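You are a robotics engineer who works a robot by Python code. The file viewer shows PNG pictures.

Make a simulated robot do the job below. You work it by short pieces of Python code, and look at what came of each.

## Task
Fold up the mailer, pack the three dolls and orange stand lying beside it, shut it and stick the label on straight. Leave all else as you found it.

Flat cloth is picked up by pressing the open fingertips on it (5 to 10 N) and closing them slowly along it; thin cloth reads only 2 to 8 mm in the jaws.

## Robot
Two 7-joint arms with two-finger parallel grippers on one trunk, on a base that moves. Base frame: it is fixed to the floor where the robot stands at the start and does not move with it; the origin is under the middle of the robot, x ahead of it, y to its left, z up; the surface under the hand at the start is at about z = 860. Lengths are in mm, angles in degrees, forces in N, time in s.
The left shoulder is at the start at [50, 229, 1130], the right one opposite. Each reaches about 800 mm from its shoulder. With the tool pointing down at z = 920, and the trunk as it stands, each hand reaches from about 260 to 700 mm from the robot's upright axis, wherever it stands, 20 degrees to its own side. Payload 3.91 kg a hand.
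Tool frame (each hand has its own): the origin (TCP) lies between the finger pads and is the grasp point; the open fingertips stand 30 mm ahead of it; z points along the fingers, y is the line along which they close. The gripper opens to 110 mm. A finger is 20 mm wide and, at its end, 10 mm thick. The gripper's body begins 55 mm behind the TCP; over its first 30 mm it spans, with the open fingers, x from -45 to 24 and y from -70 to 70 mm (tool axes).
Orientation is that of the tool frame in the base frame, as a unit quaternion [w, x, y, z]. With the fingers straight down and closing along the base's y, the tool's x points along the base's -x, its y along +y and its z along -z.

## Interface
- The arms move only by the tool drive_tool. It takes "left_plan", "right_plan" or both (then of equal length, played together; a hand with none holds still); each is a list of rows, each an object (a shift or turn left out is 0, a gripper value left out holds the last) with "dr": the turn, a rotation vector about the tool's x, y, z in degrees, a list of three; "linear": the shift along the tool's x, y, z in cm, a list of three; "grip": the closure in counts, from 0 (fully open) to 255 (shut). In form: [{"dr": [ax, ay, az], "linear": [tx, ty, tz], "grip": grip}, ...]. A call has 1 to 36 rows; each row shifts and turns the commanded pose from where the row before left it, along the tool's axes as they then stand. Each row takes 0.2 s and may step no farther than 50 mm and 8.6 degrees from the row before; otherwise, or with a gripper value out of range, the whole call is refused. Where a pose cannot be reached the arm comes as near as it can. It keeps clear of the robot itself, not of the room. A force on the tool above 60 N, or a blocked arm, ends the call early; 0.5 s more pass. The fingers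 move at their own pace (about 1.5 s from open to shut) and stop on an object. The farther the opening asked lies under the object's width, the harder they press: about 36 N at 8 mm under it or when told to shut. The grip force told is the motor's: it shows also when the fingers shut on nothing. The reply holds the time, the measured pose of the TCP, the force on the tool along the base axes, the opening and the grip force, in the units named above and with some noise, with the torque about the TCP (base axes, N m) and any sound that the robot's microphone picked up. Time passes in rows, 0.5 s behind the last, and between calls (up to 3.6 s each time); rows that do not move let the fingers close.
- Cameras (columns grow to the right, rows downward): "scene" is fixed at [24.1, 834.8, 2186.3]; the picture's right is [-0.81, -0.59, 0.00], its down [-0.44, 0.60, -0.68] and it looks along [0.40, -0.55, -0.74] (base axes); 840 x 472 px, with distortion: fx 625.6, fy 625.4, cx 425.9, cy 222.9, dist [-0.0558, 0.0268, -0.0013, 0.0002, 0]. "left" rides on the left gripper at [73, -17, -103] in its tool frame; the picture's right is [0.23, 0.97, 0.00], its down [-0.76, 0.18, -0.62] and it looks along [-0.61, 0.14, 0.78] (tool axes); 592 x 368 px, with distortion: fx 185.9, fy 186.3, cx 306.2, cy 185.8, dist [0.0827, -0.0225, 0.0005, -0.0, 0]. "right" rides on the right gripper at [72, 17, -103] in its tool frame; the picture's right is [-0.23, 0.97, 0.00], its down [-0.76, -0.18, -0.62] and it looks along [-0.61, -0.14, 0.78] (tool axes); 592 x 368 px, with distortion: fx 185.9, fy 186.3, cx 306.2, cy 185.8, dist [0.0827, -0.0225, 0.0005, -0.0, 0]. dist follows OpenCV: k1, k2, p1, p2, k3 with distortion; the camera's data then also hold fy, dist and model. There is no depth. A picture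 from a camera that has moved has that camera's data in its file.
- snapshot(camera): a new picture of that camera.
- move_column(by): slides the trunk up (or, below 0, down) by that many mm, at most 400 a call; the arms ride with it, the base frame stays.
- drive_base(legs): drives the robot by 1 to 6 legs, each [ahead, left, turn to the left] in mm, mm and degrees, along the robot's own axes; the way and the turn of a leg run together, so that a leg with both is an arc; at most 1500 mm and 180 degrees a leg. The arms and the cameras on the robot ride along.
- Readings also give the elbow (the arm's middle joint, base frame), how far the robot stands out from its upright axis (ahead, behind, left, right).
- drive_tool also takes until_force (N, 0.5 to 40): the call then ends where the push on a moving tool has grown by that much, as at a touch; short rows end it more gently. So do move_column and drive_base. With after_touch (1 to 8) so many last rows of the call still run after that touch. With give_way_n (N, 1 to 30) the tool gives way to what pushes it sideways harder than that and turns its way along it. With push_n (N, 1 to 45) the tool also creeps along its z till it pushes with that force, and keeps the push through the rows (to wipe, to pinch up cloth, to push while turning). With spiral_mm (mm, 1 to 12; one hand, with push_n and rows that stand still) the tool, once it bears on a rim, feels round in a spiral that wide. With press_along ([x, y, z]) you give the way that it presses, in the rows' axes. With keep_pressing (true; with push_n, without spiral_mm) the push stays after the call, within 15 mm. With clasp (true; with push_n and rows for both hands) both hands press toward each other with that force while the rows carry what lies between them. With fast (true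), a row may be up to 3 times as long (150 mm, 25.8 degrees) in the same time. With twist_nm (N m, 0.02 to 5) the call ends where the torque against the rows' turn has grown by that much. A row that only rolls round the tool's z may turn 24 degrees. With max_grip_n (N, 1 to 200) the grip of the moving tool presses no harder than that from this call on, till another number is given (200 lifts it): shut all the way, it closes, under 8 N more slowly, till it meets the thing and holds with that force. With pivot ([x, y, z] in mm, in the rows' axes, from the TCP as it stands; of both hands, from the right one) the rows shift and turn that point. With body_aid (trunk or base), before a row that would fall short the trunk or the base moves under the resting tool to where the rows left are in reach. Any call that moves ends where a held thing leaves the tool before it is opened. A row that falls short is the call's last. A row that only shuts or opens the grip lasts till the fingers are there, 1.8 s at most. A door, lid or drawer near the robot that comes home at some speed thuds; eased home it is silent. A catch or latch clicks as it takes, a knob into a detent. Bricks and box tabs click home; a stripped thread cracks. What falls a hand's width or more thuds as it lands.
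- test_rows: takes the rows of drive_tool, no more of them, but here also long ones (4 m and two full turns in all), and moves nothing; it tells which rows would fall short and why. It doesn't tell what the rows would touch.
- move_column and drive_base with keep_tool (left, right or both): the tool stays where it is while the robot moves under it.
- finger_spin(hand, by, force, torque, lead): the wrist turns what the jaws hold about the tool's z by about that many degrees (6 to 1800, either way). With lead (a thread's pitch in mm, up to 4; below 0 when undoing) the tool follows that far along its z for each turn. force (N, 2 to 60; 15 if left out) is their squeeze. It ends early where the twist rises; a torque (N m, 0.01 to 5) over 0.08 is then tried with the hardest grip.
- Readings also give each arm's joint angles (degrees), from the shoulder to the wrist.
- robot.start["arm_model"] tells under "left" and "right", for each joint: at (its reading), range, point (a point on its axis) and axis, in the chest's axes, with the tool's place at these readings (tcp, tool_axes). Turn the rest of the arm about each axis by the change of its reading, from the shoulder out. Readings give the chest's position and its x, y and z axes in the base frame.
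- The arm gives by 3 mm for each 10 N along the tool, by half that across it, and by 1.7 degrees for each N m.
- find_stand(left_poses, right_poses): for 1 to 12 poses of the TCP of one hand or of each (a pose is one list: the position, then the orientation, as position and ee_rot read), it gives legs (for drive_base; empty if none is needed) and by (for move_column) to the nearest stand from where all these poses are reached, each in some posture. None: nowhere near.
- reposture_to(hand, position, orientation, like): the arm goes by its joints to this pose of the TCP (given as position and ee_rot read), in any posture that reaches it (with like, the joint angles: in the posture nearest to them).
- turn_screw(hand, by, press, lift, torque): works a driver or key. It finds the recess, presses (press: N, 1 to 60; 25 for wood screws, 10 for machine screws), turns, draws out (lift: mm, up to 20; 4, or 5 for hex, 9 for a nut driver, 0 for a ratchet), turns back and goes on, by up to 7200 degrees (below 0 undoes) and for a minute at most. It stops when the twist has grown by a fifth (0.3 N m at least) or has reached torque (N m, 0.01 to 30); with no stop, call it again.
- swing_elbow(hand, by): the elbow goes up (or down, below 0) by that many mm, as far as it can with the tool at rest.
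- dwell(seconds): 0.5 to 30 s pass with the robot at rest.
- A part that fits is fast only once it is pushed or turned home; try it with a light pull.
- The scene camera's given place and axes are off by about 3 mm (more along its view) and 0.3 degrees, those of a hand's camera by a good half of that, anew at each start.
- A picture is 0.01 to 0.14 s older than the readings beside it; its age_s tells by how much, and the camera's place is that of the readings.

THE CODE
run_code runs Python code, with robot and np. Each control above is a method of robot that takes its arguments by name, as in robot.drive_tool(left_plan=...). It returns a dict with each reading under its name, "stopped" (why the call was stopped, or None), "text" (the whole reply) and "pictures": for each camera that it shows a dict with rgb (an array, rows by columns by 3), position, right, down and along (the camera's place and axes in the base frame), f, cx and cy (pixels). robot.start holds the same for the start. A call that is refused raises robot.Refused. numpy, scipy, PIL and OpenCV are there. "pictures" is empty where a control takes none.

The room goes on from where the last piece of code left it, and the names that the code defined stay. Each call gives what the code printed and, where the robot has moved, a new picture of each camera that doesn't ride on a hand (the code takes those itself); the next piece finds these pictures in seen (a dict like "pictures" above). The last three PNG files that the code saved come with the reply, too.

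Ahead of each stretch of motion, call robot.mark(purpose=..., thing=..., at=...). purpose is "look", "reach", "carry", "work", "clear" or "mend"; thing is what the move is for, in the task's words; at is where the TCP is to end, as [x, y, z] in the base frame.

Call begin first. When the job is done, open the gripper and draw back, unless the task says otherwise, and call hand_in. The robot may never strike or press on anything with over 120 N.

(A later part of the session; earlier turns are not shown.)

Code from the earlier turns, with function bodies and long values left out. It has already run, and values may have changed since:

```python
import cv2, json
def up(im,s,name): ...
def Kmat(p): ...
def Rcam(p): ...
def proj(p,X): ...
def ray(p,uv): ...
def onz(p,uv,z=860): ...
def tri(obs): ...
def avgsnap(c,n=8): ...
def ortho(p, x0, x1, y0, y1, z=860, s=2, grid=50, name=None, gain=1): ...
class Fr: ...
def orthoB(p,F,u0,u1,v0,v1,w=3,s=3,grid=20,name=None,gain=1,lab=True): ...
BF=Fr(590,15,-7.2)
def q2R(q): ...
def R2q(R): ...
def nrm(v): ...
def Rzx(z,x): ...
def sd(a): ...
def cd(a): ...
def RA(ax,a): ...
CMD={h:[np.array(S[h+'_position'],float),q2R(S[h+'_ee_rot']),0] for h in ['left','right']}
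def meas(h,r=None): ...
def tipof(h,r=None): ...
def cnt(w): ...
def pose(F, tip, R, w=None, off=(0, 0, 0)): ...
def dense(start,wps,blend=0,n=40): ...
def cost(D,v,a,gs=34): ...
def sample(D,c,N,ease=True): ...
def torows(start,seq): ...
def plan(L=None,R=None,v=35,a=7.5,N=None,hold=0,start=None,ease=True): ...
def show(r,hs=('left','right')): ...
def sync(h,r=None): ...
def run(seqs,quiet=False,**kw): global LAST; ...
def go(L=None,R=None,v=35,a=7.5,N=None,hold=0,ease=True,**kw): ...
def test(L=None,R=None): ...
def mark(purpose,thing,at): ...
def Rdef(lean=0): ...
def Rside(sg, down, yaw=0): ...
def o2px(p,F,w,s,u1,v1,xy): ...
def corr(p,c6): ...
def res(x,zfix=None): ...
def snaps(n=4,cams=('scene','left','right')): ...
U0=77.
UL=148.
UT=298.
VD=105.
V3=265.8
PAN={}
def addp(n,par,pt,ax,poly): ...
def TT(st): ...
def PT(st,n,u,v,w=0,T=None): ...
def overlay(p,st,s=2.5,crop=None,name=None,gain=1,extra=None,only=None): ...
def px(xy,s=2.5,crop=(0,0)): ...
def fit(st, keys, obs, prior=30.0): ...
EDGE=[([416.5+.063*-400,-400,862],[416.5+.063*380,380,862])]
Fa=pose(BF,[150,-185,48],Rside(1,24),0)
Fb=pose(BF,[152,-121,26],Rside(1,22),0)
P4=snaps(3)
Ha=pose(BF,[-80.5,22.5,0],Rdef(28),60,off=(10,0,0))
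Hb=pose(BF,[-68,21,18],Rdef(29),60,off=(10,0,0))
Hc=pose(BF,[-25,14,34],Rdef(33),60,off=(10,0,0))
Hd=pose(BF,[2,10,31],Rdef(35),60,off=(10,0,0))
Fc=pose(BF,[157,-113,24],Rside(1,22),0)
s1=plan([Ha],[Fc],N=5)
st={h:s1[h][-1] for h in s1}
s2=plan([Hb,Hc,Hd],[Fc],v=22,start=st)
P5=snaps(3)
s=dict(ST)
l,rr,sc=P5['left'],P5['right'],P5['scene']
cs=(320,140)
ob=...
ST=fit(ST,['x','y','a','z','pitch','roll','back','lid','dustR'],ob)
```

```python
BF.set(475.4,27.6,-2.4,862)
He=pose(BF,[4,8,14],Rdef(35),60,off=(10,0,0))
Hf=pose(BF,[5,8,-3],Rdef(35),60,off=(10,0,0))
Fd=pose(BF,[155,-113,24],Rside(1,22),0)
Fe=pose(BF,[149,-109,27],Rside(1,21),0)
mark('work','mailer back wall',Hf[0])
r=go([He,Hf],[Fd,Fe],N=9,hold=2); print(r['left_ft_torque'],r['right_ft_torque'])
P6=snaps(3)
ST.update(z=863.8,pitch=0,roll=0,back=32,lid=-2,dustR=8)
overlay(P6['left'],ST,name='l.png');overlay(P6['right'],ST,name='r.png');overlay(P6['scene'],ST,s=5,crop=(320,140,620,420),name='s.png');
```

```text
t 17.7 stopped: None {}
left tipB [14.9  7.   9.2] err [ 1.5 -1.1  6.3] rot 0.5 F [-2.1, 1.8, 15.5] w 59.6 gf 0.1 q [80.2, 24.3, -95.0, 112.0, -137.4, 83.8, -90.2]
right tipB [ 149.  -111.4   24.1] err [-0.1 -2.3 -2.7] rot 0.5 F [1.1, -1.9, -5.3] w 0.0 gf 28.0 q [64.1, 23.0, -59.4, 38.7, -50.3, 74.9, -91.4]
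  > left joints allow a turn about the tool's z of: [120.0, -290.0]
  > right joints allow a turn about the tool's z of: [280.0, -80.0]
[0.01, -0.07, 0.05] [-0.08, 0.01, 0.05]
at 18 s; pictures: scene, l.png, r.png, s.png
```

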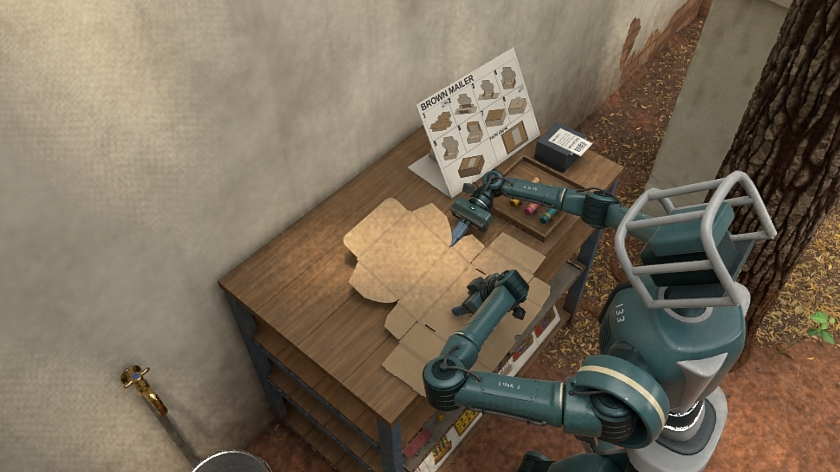

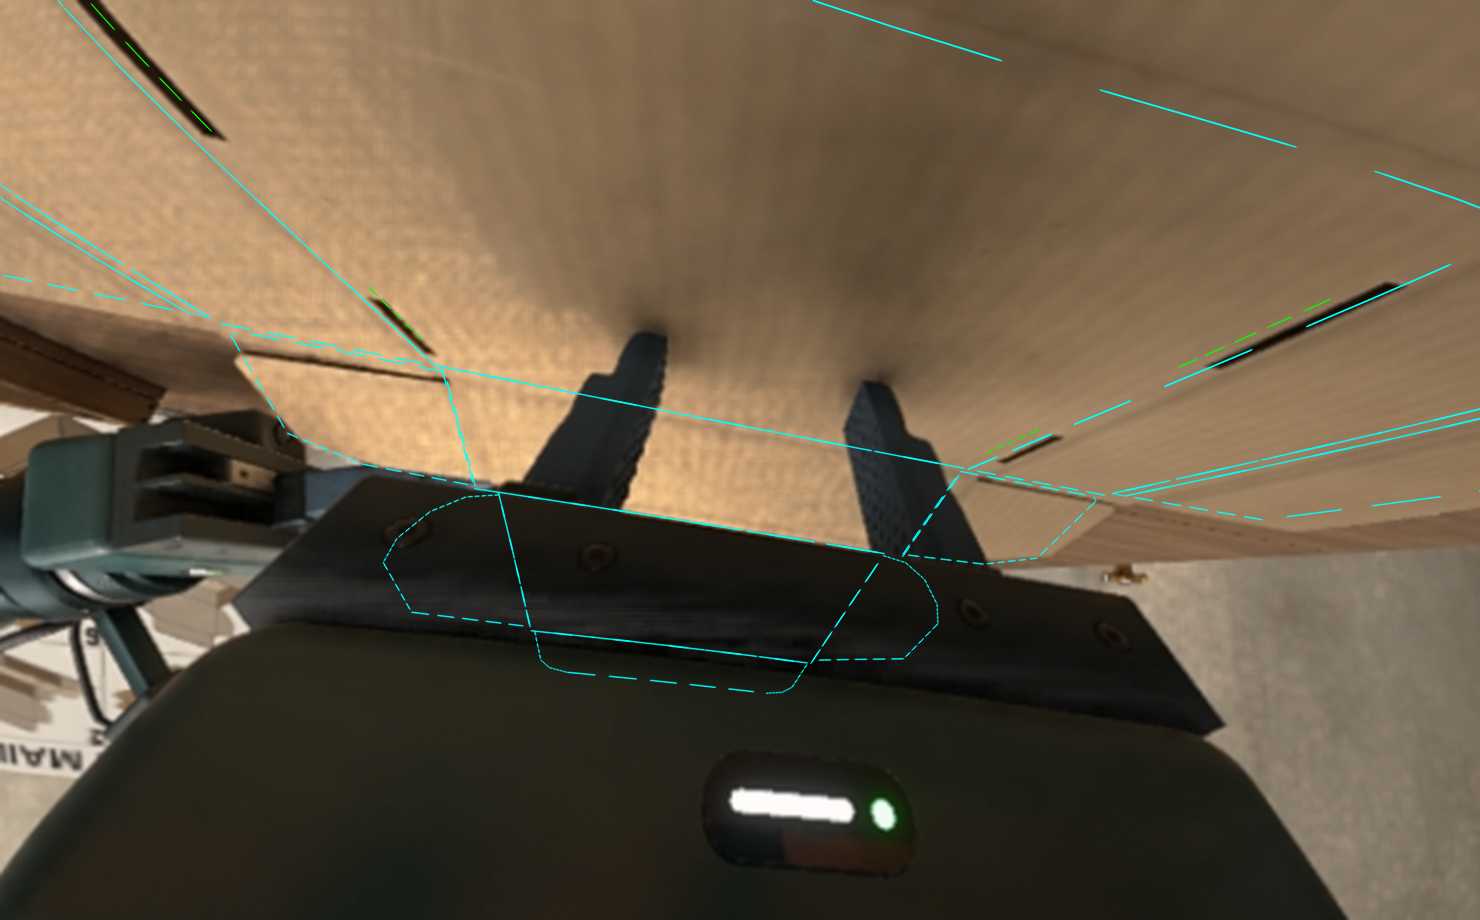

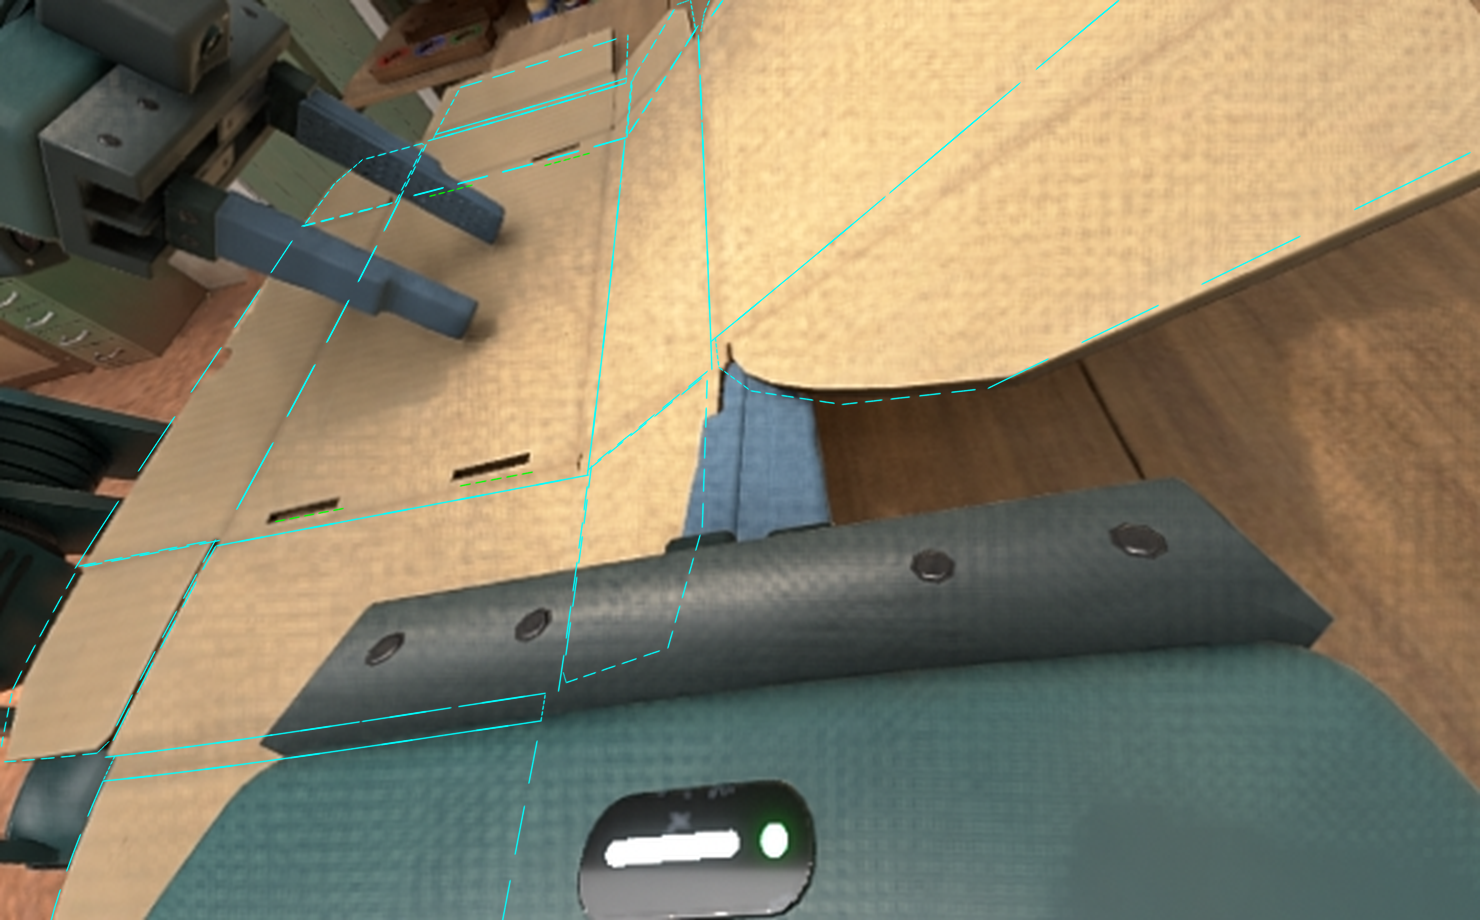

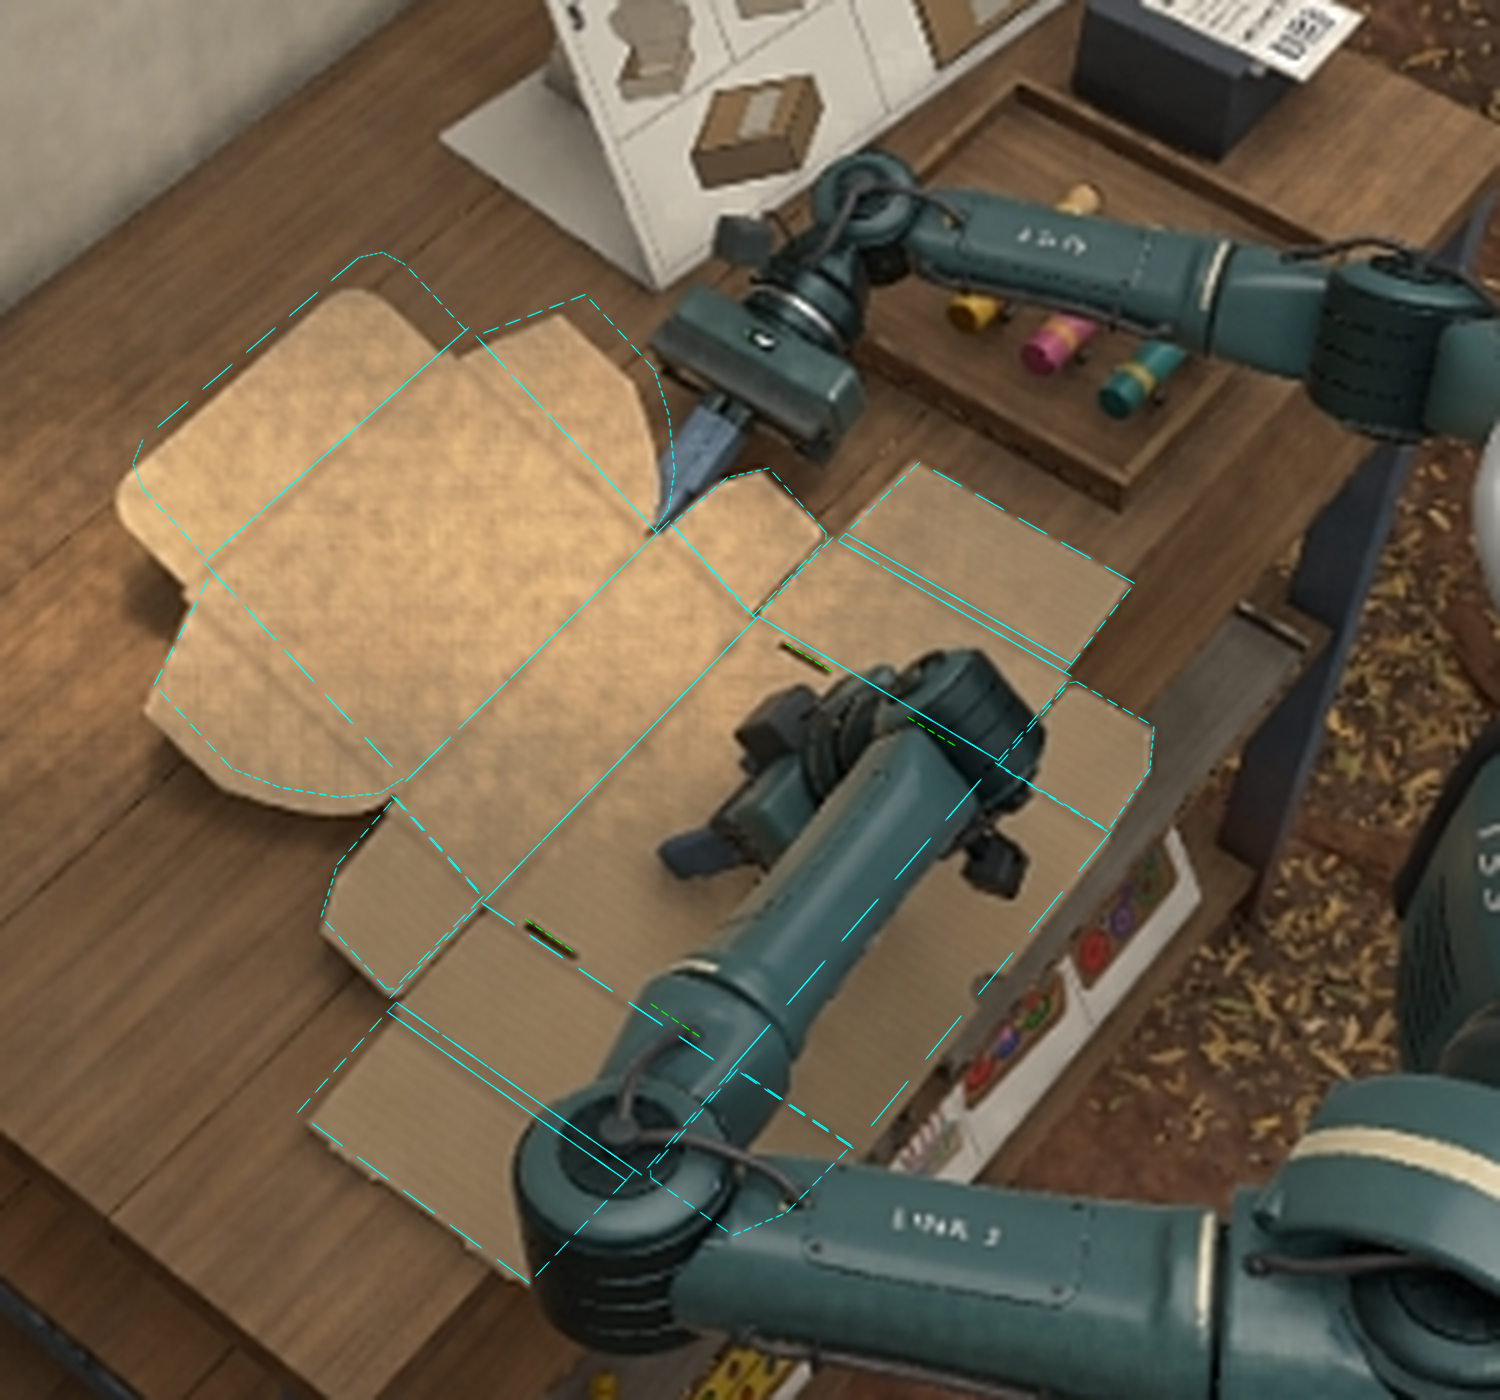

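```python
l,rr,sc=P6['left'],P6['right'],P6['scene']; cs=(320,140)
ob=[(l,'base',-24.6,-112.2,px((216,137))),(l,'base',24.6,-112.2,px((375,299))),(l,'base',56.3,-112.2,px((430,353))),(l,'base',-56.3,112.2,px((1397,285))),(l,'base',-24.6,112.2,px((1214,366))),(l,'base',24.6,112.2,px((1059,437))),(l,'base',56.3,112.2,px((1002,461))),(l,'base',78.4,-115.9,px((447,380))),
(rr,'base',-56.3,-112.2,px((268,519))),(rr,'base',-24.6,-112.2,px((339,503))),(rr,'base',24.6,-112.2,px((453,475))),(rr,'base',56.3,-112.2,px((529,458))),(rr,'dustR',213,-170,px((1085,344))),(rr,'lid',149,-VD,px((729,345))),(rr,'base',24.6,112.2,px((532,160))),(rr,'base',56.3,112.2,px((579,146))),
(sc,'dustR',269,-170,px((557,315),5,cs)),(sc,'dustL',269,170,px((144,710),5,cs)),(sc,'lid',UT,VD,px((186,592),5,cs)),(sc,'lid',UT,-VD,px((457,356),5,cs)),(sc,'ebL',129.8,188,px((320,929),5,cs)),(sc,'inL',70.8,V3,px((307,1126),5,cs)),(sc,'inR',70.8,-V3,px((916,462),5,cs))]
ST.update(back=25)
ST=fit(ST,['x','y','a','z','pitch','roll','back','lid','dustR'],ob)
from matplotlib.path import Path as MP
SAMP={}
for n,(par,pt,ax,poly) in PAN.items():
    g=np.array([[a,b] for a in np.arange(poly[:,0].min(),poly[:,0].max(),4) for b in np.arange(poly[:,1].min(),poly[:,1].max(),4)])
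    g=g[MP(poly[:,:2]).contains_points(g)]
    e=np.concatenate([np.linspace(poly[i],poly[(i+1)%len(poly)],int(np.linalg.norm(poly[i]-poly[(i+1)%len(poly)])/2)+2) for i in range(len(poly))])
    SAMP[n]=np.r_[np.c_[g,np.zeros(len(g))],e]-[0,0,0.9]
def hboxes(h,w):
    s=-1 if h=='left' else 1; B={}
    for k,g in (('+',1),('-',-1)):
        B['tip'+k]=((-9.5,9.5),sorted((g*w/2,g*(w/2+10))),(5,29.5)); B['fin'+k]=((-10.5,10.5),sorted((g*w/2,g*(w/2+16))),(-55,5))
    B['body']=((-25,24),(-70,70),(-105,-55)); B['motor']=((-45,-20),(-30,30),(-105,-56))
    B['wrist']=((-42,42),(-42,42),(-235,-105)); B['cam']=((35,95),(s*17-20,s*17+20),(-135,-92))
    return {k:np.array(v,float) for k,v in B.items()}
def sdist(Q,b):
    c=b.mean(1); e=(b[:,1]-b[:,0])/2; d=np.abs(Q-c)-e
    return np.linalg.norm(np.maximum(d,0),axis=1)+np.minimum(d.max(1),0)
def clear(h,ps,st,lim=10,w=None):
    p,R=ps[0],ps[1]; w=w if w is not None else 110*(1-(ps[2] if ps[2] is not None else CMD[h][2])/255); T=TT(st); out=[]
    B=hboxes(h,w)
    for n in PAN:
        Q=(SAMP[n]@T[n][0].T+T[n][1]-p)@R
        for k,b in B.items():
            d=sdist(Q,b); i=d.argmin()
            if d[i]<lim: out.append((round(float(d[i]),1),k,n,tuple(int(x) for x in SAMP[n][i,:2])))
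    for k,b in B.items():
        C=np.array([[a,b_,c] for a in b[0] for b_ in b[1] for c in b[2]])@R.T+p
        on=C[:,0]>416.5+.063*C[:,1]
        if on.any() and C[on,2].min()-862<lim: out.append((round(float(C[on,2].min()-862),1),k,'table'))
    return sorted(out)
def hh(pl,pr):
    out=[]
    BL=hboxes('left',110*(1-pl[2]/255)); BR=hboxes('right',110*(1-pr[2]/255))
    for k,b in BL.items():
        G=np.array(np.meshgrid(*[np.linspace(a,c,7) for a,c in b])).reshape(3,-1).T@pl[1].T+pl[0]; Q=(G-pr[0])@pr[1]
        for m,c in BR.items(): out.append((round(float(sdist(Q,c).min()),1),k,m))
    return sorted(out)[:2]
print(clear('right',[*meas('right'),255],ST)); print(clear('left',[*meas('left'),cnt(60)],ST))
```

```text
{'x': 472.1, 'y': 30.1, 'a': -0.9, 'z': 865.2, 'pitch': 1.6, 'roll': 0.3, 'back': 21.7, 'lid': -2.3, 'dustR': 17.6} res [ -0.8   0.2  -0.3  -0.8   0.6   0.1  -0.9  -1.   -0.7   0.3   0.3  -0.3  -0.3   0.8   1.3  -0.1  -0.4   0.1  -0.3  -0.3   0.2   0.1   0.5  -0.3 -27.7   0.4
   0.4  -4.2  -0.4  -1.   -0.3  -1.6  -0.1  -0.9  -1.1   1.   -0.7   0.7  -3.8   0.4   0.1   0.1  -0.   -0.6  -1.   -0.5]
Traceback (most recent call last):
  File "code19", line 8, in <module>
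    from matplotlib.path import Path as MP
ModuleNotFoundError: No module named 'matplotlib'
at 18 s; pictures: none, as the robot has not moved
```

```python
SAMP={}
for n,(par,pt,ax,poly) in PAN.items():
    g=np.array([[a,b] for a in np.arange(poly[:,0].min(),poly[:,0].max(),4) for b in np.arange(poly[:,1].min(),poly[:,1].max(),4)])
    g=g[[cv2.pointPolygonTest(poly[:,:2].astype(np.float32),(float(a),float(b)),False)>=0 for a,b in g]]
    e=np.concatenate([np.linspace(poly[i],poly[(i+1)%len(poly)],int(np.linalg.norm(poly[i]-poly[(i+1)%len(poly)])/2)+2) for i in range(len(poly))])
    SAMP[n]=np.r_[np.c_[g,np.zeros(len(g))],e]-[0,0,0.9]
def hboxes(h,w):
    s=-1 if h=='left' else 1; B={}
    for k,g in (('+',1),('-',-1)):
        B['tip'+k]=((-9.5,9.5),sorted((g*w/2,g*(w/2+10))),(5,29.5)); B['fin'+k]=((-10.5,10.5),sorted((g*w/2,g*(w/2+16))),(-55,5))
    B['body']=((-25,24),(-70,70),(-105,-55)); B['motor']=((-45,-20),(-30,30),(-105,-56))
    B['wrist']=((-42,42),(-42,42),(-235,-105)); B['cam']=((35,95),(s*17-20,s*17+20),(-135,-92))
    return {k:np.array(v,float) for k,v in B.items()}
def sdist(Q,b):
    c=b.mean(1); e=(b[:,1]-b[:,0])/2; d=np.abs(Q-c)-e
    return np.linalg.norm(np.maximum(d,0),axis=1)+np.minimum(d.max(1),0)
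def clear(h,ps,st,lim=10,w=None):
    p,R=ps[0],ps[1]; w=w if w is not None else 110*(1-(ps[2] if ps[2] is not None else CMD[h][2])/255); T=TT(st); out=[]
    B=hboxes(h,w)
    for n in PAN:
        Q=(SAMP[n]@T[n][0].T+T[n][1]-p)@R
        for k,b in B.items():
            d=sdist(Q,b); i=d.argmin()
            if d[i]<lim: out.append((round(float(d[i]),1),k,n,tuple(int(x) for x in SAMP[n][i,:2])))
    for k,b in B.items():
        C=np.array([[a,b_,c] for a in b[0] for b_ in b[1] for c in b[2]])@R.T+p
        on=C[:,0]>416.5+.063*C[:,1]
        if on.any() and C[on,2].min()-862<lim: out.append((round(float(C[on,2].min()-862),1),k,'table'))
    return sorted(out)
def hh(pl,pr):
    out=[]
    BL=hboxes('left',110*(1-pl[2]/255)); BR=hboxes('right',110*(1-pr[2]/255))
    for k,b in BL.items():
        G=np.array(np.meshgrid(*[np.linspace(a,c,7) for a,c in b])).reshape(3,-1).T@pl[1].T+pl[0]; Q=(G-pr[0])@pr[1]
        for m,c in BR.items(): out.append((round(float(sdist(Q,c).min()),1),k,m))
    return sorted(out)[:2]
print(clear('right',[*meas('right'),255],ST)); print(clear('left',[*meas('left'),cnt(60)],ST))
BF.set(472.1,30.1,-0.9,862); print(BF.B(tipof('right')),BF.B(CMD['right'][0]+30*CMD['right'][1][:,2]),BF.B(tipof('left')))
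overlay(P6['right'],ST,name='r.png',extra=EDGE);
```

```text
[(-5.8, 'fin-', 'ebR', (143, -149)), (-1.0, 'tip-', 'ebR', (145, -117)), (-0.9, 'tip-', 'back', (146, -116)), (4.2, 'tip-', 'dustR', (153, -120)), (5.0, 'tip+', 'dustR', (156, -124)), (5.7, 'fin+', 'dustR', (163, -135)), (7.0, 'tip+', 'back', (148, -116)), (7.2, 'fin-', 'dustR', (162, -133)), (8.9, 'tip+', 'ebR', (146, -115)), (9.3, 'tip-', 'lid', (148, -105)), (9.9, 'fin+', 'ebR', (144, -141)), (9.9, 'tip+', 'lid', (153, -105))]
[(0.0, 'tip+', 'base', (11, 37)), (0.7, 'tip-', 'base', (11, -26)), (4.0, 'tip+', 'table'), (4.1, 'tip-', 'table')]
[ 149.41 -117.67   24.14] [ 149.43 -115.31   27.  ] [18.45  4.12  9.19]
at 18 s; pictures: r.png
```

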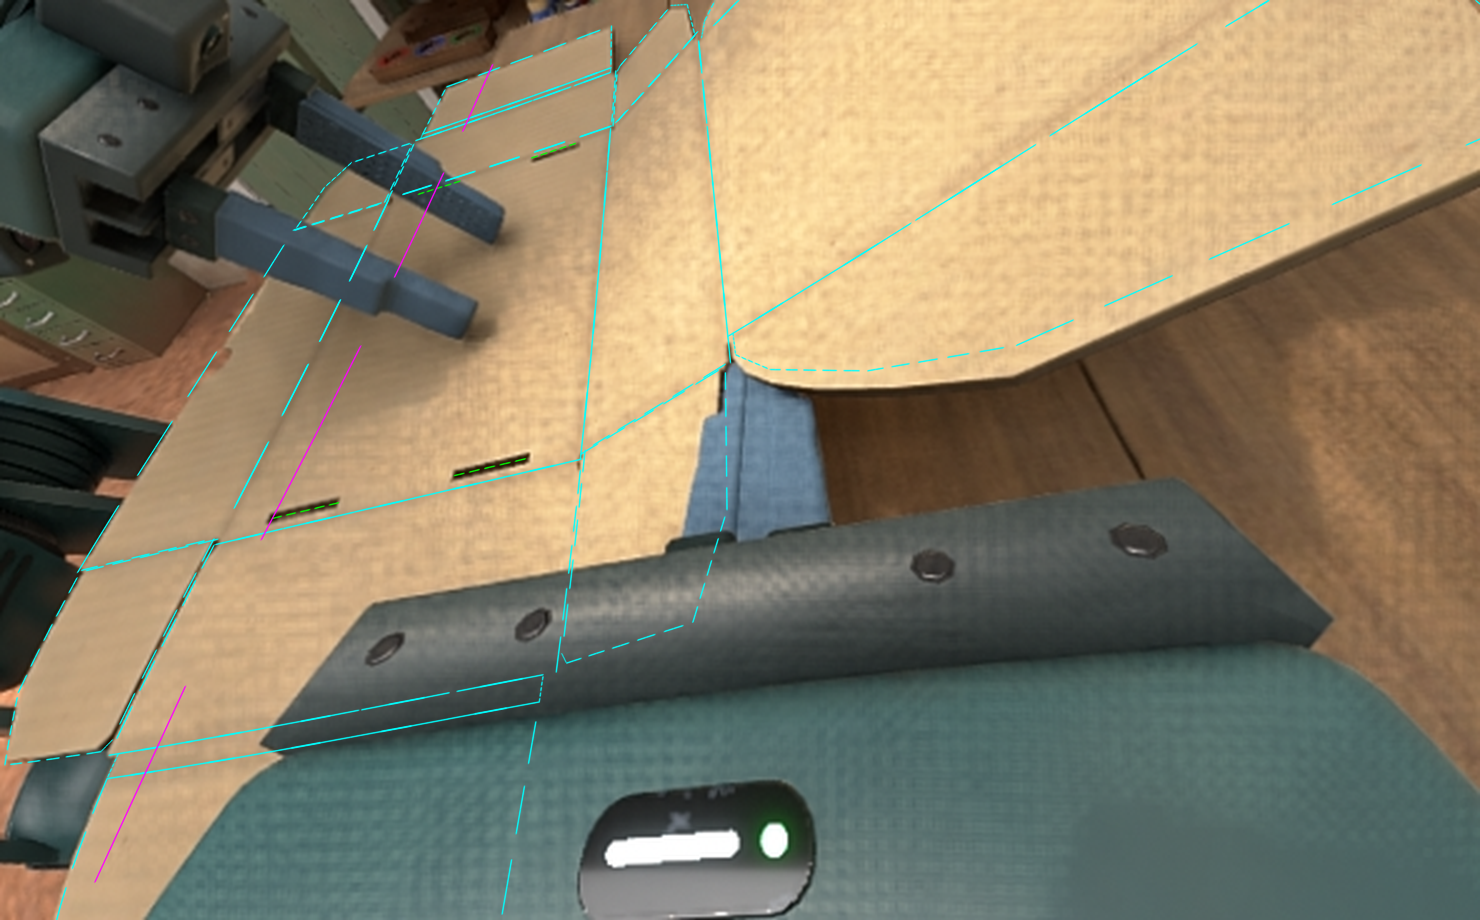

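```python
def arcB(th,r,n): return np.array([U0+r*cd(th)-n*sd(th),1.8+r*sd(th)+n*cd(th)])
def FB(th,r,v,t,yaw,n=-14):
    a=arcB(th,r,n); return pose(BF,[a[0],v,a[1]],Rside(1,t,yaw),0)
def contact_angle(h,ps,st,key,lo,hi,names):
    def d(a):
        s=dict(st); s[key]=a
        c=[x for x in clear(h,ps,s,lim=60) if x[2] in names and x[1][:3] in('tip','fin')]
        return c[0] if c else (60,)
    for a in np.arange(hi,lo,-1. if hi>lo else 1.):
        c=d(a)
        if c[0]<0.9: return a,c
ST.update(z=863.8,pitch=0,roll=0,dustR=6)
W=[FB(32,81,-111,19,0,-14),FB(42,87,-106,16,0,-15),FB(52,91,-101,12,1,-15),FB(62,94,-98,9,3,-15)]
for w_,th in zip(W,(32,42,52,62)):
    a,c=contact_angle('right',w_,ST,'back',th-10,th+14,('lid','dustR','back')); s=dict(ST); s['back']=a
    print(th,a,c,[x for x in clear('right',w_,s,lim=12) if x[1][:3] not in('tip','fin') or x[2]=='ebR'], BF.B(w_[0]-190*w_[1][:,2]))
test(R=W)
```

```text
32 35.0 (0.3, 'fin-', 'dustR', (161, -132)) [(4.4, 'fin-', 'ebR', (144, -135)), (9.1, 'tip-', 'ebR', (146, -115))] [ 153.11 -319.01  104.48]
42 48.0 (0.6, 'fin-', 'dustR', (166, -138)) [(10.2, 'body', 'ebR', (129, -188))] [ 151.69 -317.48  109.51]
52 56.0 (-0.0, 'fin-', 'dustR', (174, -142)) [(10.7, 'motor', 'ebR', (129, -188))] [ 148.6  -316.16  110.01]
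62 65.0 (0.8, 'fin-', 'dustR', (178, -126)) [(9.7, 'motor', 'ebR', (129, -188))] [ 145.75 -314.99  112.17]
every row is in reach
at 18 s; pictures: scene
```

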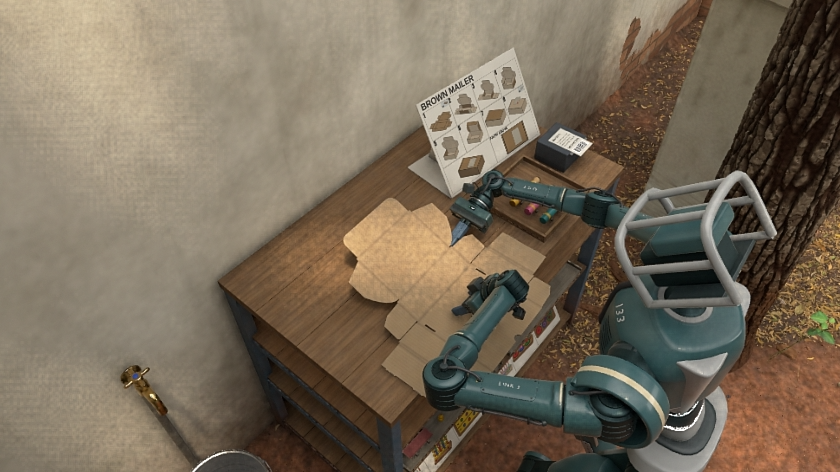

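```python
Hg=[CMD['left'][0]+[0,0,-5.5],CMD['left'][1],cnt(96)]
mark('work','mailer back wall',W[-1][0])
s1=plan([Hg],[list(CMD['right'])],N=4); st={h:s1[h][-1] for h in s1}
s2=plan([Hg],W,v=8,start=st,hold=2)
r=run({h:s1[h]+s2[h] for h in s1}); print(r['left_ft_torque'],r['right_ft_torque'])
P7=snaps(3)
ST.update(back=62,lid=-2,dustR=8)
overlay(P7['left'],ST,name='l.png');overlay(P7['right'],ST,name='r.png');overlay(P7['scene'],ST,s=5,crop=(320,140,620,420),name='s.png');
```

```text
t 20.8 stopped: None {}
left tipB [21.1  8.2 13.7] err [ 3.5  2.6 15.8] rot 2.4 F [3.5, 5.9, 30.5] w 96.2 gf 1.1 q [80.2, 24.2, -95.0, 112.2, -138.9, 84.5, -88.8]
right tipB [ 133.9 -104.    72.9] err [-0.6 -5.9 -4.4] rot 0.9 F [-2.3, -7.3, -12.0] w 0.0 gf 27.8 q [63.1, 22.0, -54.0, 39.2, -43.8, 80.8, -93.3]
  > left joints allow a turn about the tool's z of: [120.0, -290.0]
  > right joints allow a turn about the tool's z of: [280.0, -80.0]
[-0.01, -0.4, 0.56] [-0.37, -0.1, 0.12]
at 21 s; pictures: scene, l.png, r.png, s.png
```

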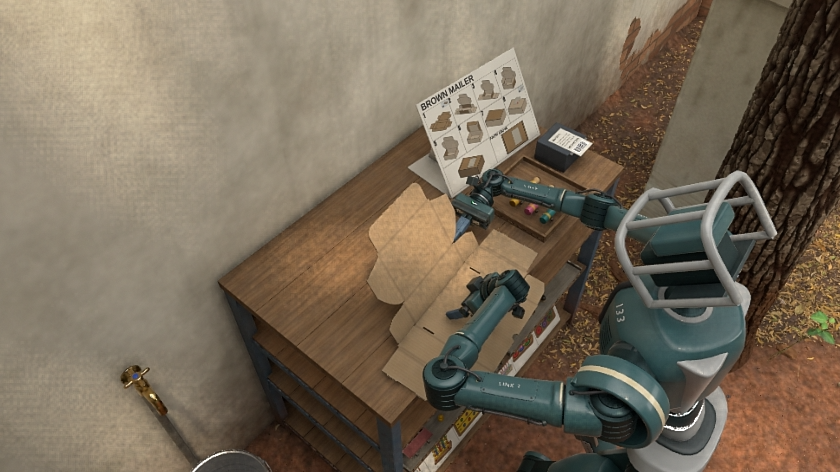

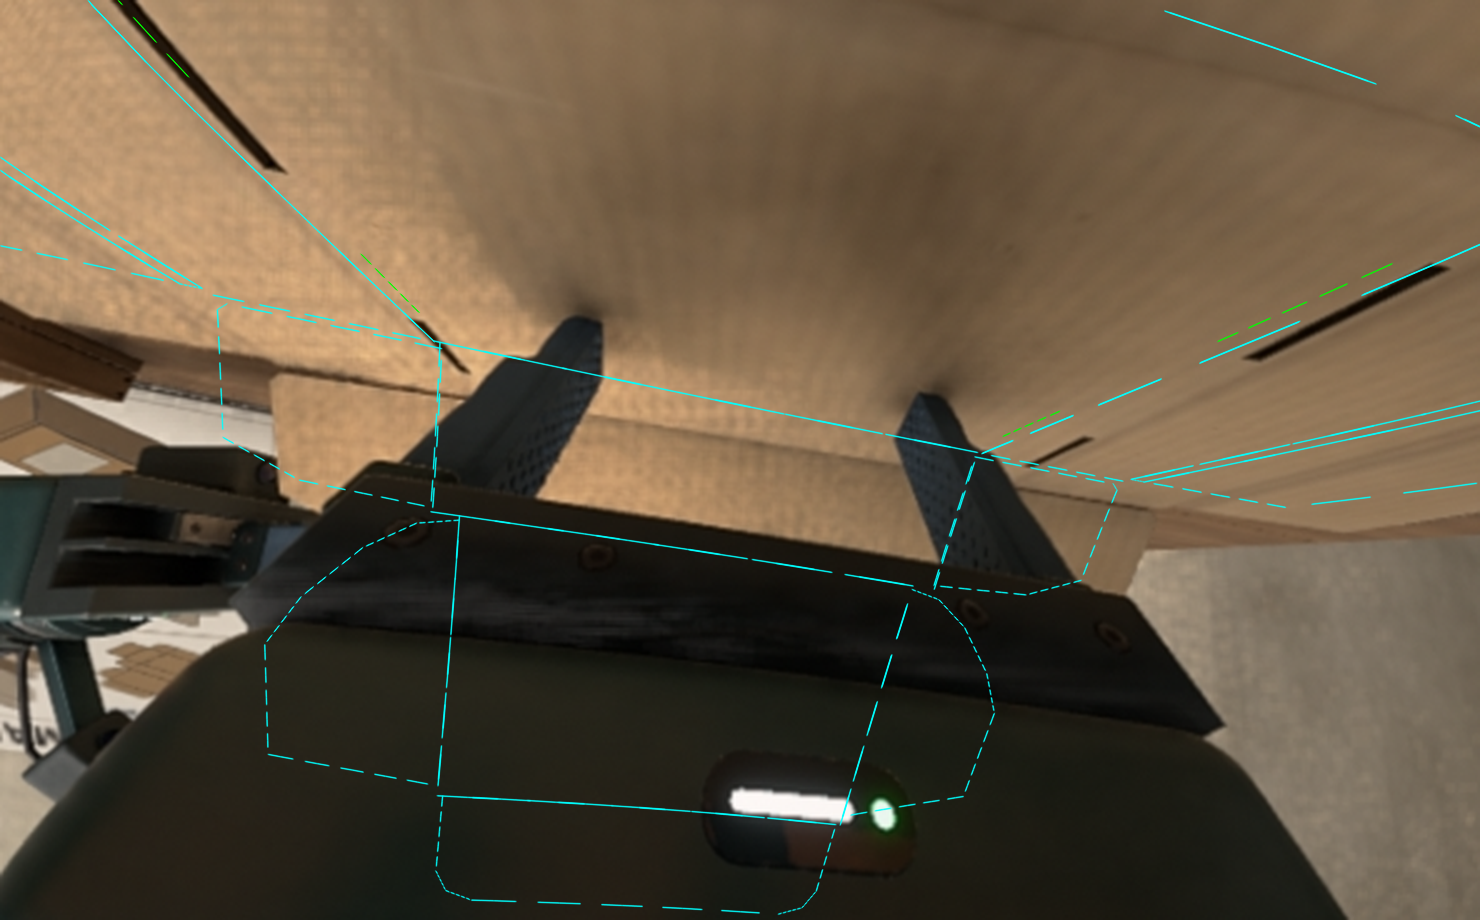

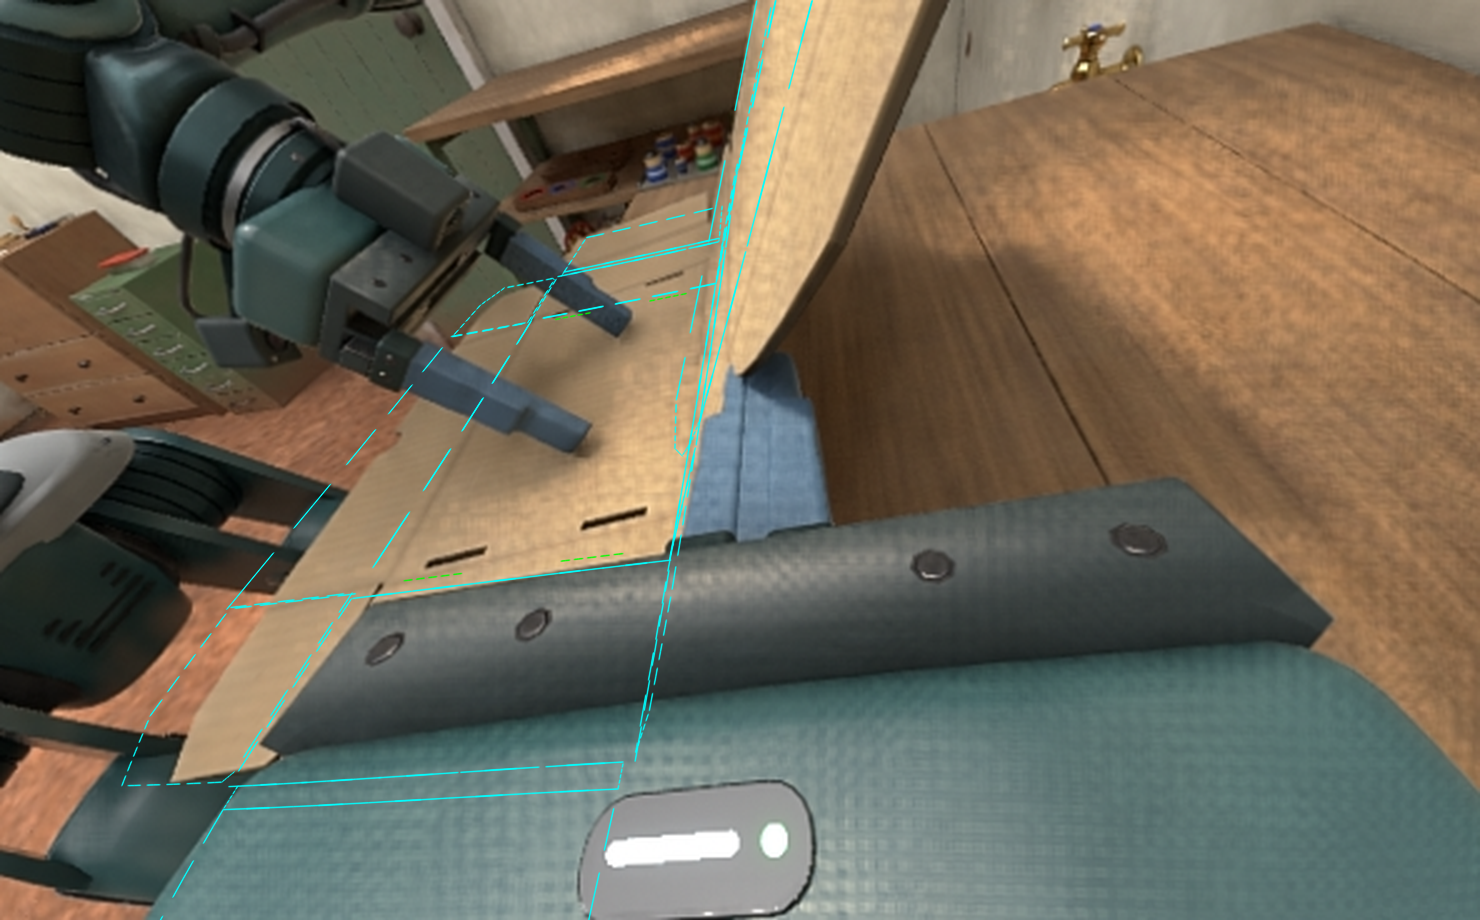

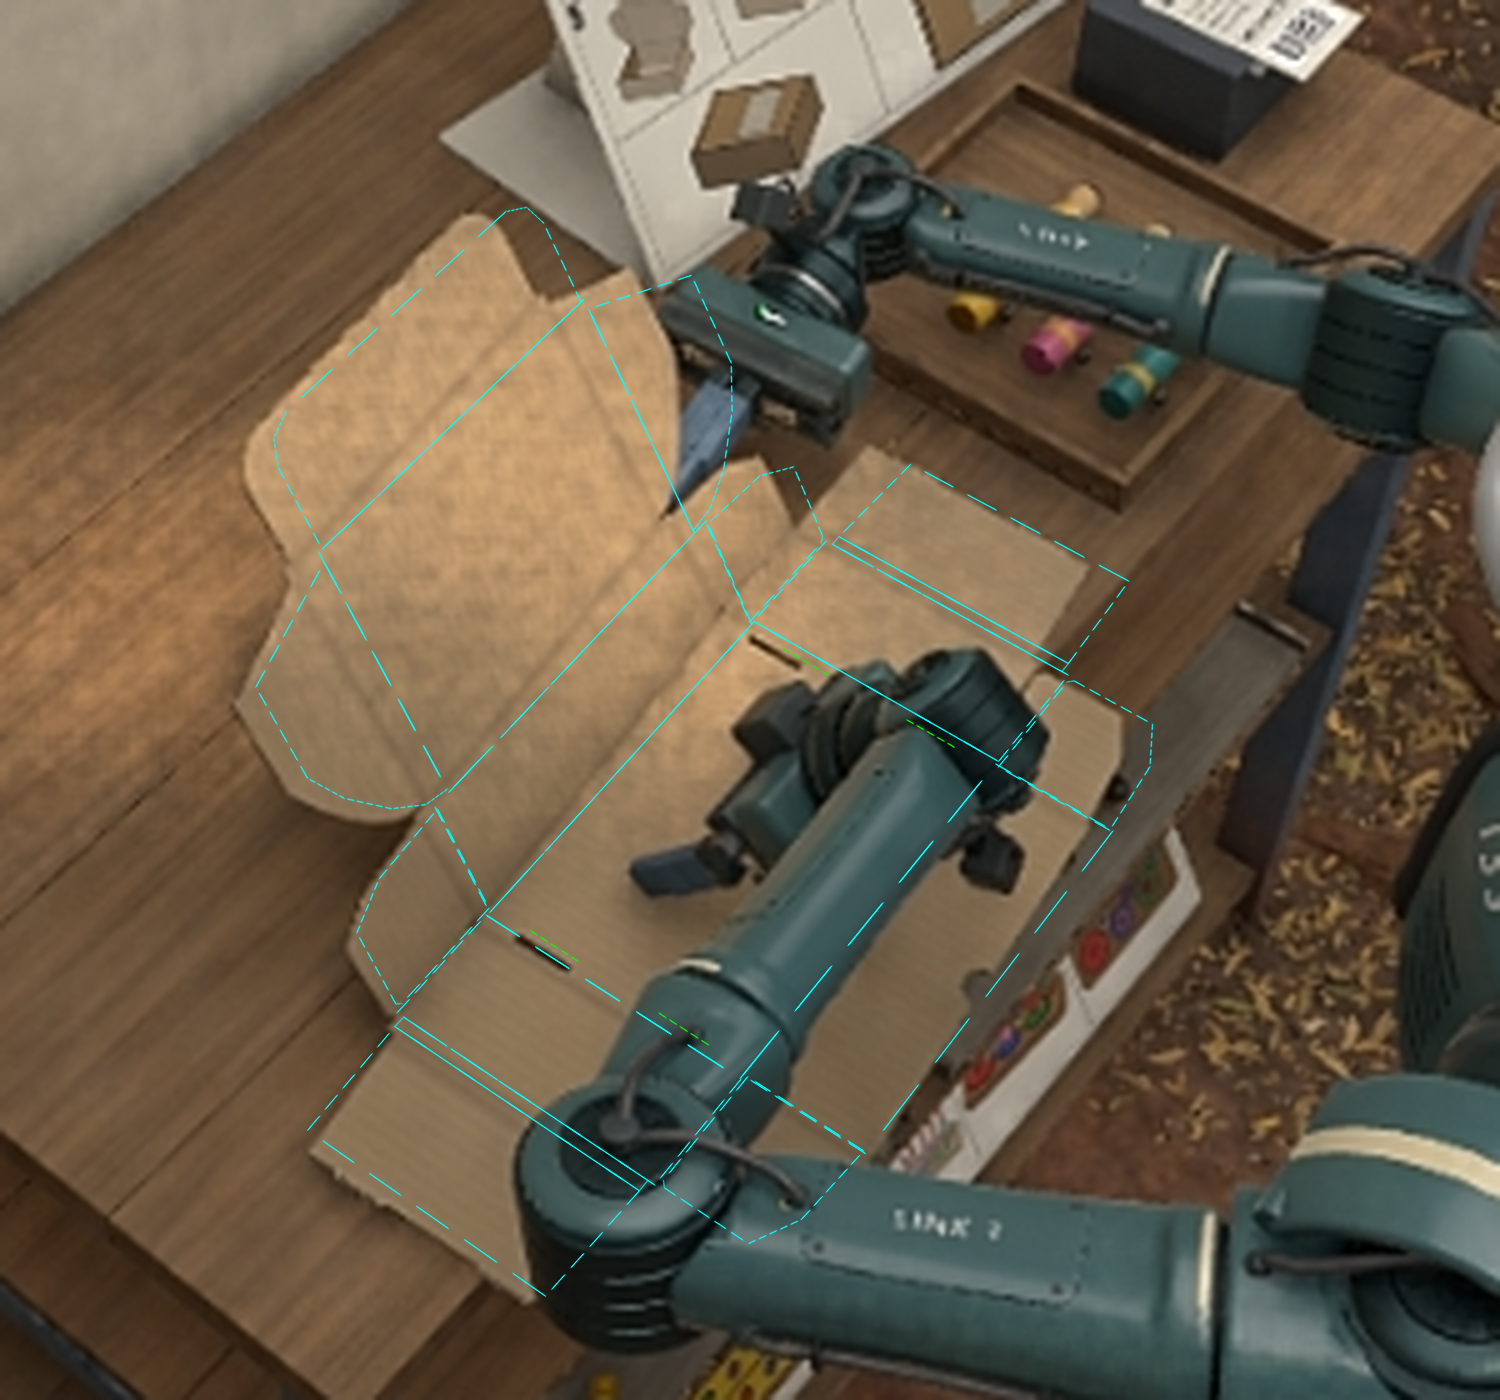

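```python
l,rr,sc=P7['left'],P7['right'],P7['scene']; cs=(320,140)
ob=[(l,'base',-24.6,-112.2,px((276,170))),(l,'base',24.6,-112.2,px((418,321))),(l,'base',56.3,-112.2,px((465,372))),(l,'base',-56.3,112.2,px((1438,266))),(l,'base',-24.6,112.2,px((1250,359))),(l,'base',24.6,112.2,px((1089,438))),
(rr,'base',-56.3,-112.2,px((427,565))),(rr,'base',-24.6,-112.2,px((486,550))),(rr,'base',24.6,-112.2,px((582,526))),(rr,'base',56.3,-112.2,px((646,511))),(rr,'dustR',213,-170,px((831,239))),(rr,'base',24.6,112.2,px((645,285))),(rr,'base',56.3,112.2,px((683,274))),
(sc,'dustR',269,-170,px((629,266),5,cs)),(sc,'dustL',269,170,px((236,705),5,cs)),(sc,'lid',UT,VD,px((290,568),5,cs)),(sc,'lid',UT,-VD,px((545,298),5,cs)),(sc,'ebL',129.8,188,px((348,945),5,cs)),(sc,'ebR',129.8,-188,px((760,457),5,cs)),(sc,'inL',70.8,V3,px((311,1155),5,cs)),(sc,'inR',70.8,-V3,px((869,446),5,cs)),(sc,'inR',-70.8,-V3,px((1087,567),5,cs))]
ST=fit(ST,['x','y','a','z','pitch','roll','back','lid','dustR','ebR'],ob)
print(clear('right',[*meas('right'),255],ST))
for n,u,v in [('base',77,-118),('base',77,118),('base',-77,-118),('base',-77,118),('dustR',161,-132)]: print(n,u,v,BF.B(PT(ST,n,u,v)))
Rb,tb=TT(ST)['back']; print('tip in wall',(tipof('right')-tb)@Rb)
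overlay(rr,ST,name='r.png',extra=EDGE); overlay(sc,None,s=14,crop=(425,190,505,260),name='s.png');
```

```text
{'x': 478.3, 'y': 38.7, 'a': 2.7, 'z': 865.8, 'pitch': 4.6, 'roll': -0.4, 'back': 61.1, 'lid': -7.1, 'dustR': -3.4, 'ebR': 1.5} res [ 0.1 -0.4 -0.7 -1.7  0.7 -0.8  0.   0.1 -0.1  0.1  0.2 -0.7 -0.5 -0.4 -0.1 -0.2  0.2 -0.   0.6 -0.3  0.1 -0.3  0.1 -0.3  0.2 -1.   0.  -0.2  0.2  0.1  0.4
 -0.6 -0.8 -0.6  0.6  0.7  0.1 -0.8 -0.7 -1.  -0.5 -0.5  0.4 -0.7]
[(0.4, 'fin-', 'ebR', (143, -145)), (1.6, 'tip-', 'dustR', (153, -120)), (5.3, 'tip-', 'ebR', (145, -121)), (5.7, 'tip-', 'back', (148, -116)), (8.4, 'tip+', 'dustR', (161, -132)), (9.0, 'fin-', 'dustR', (166, -138)), (9.5, 'fin+', 'dustR', (166, -138))]
base 77 -118 [  89.65 -104.3    15.66]
base 77 118 [ 75.09 131.25  14.06]
base -77 -118 [ -63.54 -113.85    3.19]
base -77 118 [-78.11 121.69   1.59]
dustR 161 -132 [ 127.77 -115.41   90.72]
tip in wall [ 147.33 -120.79  -16.75]
at 21 s; pictures: r.png, s.png
```

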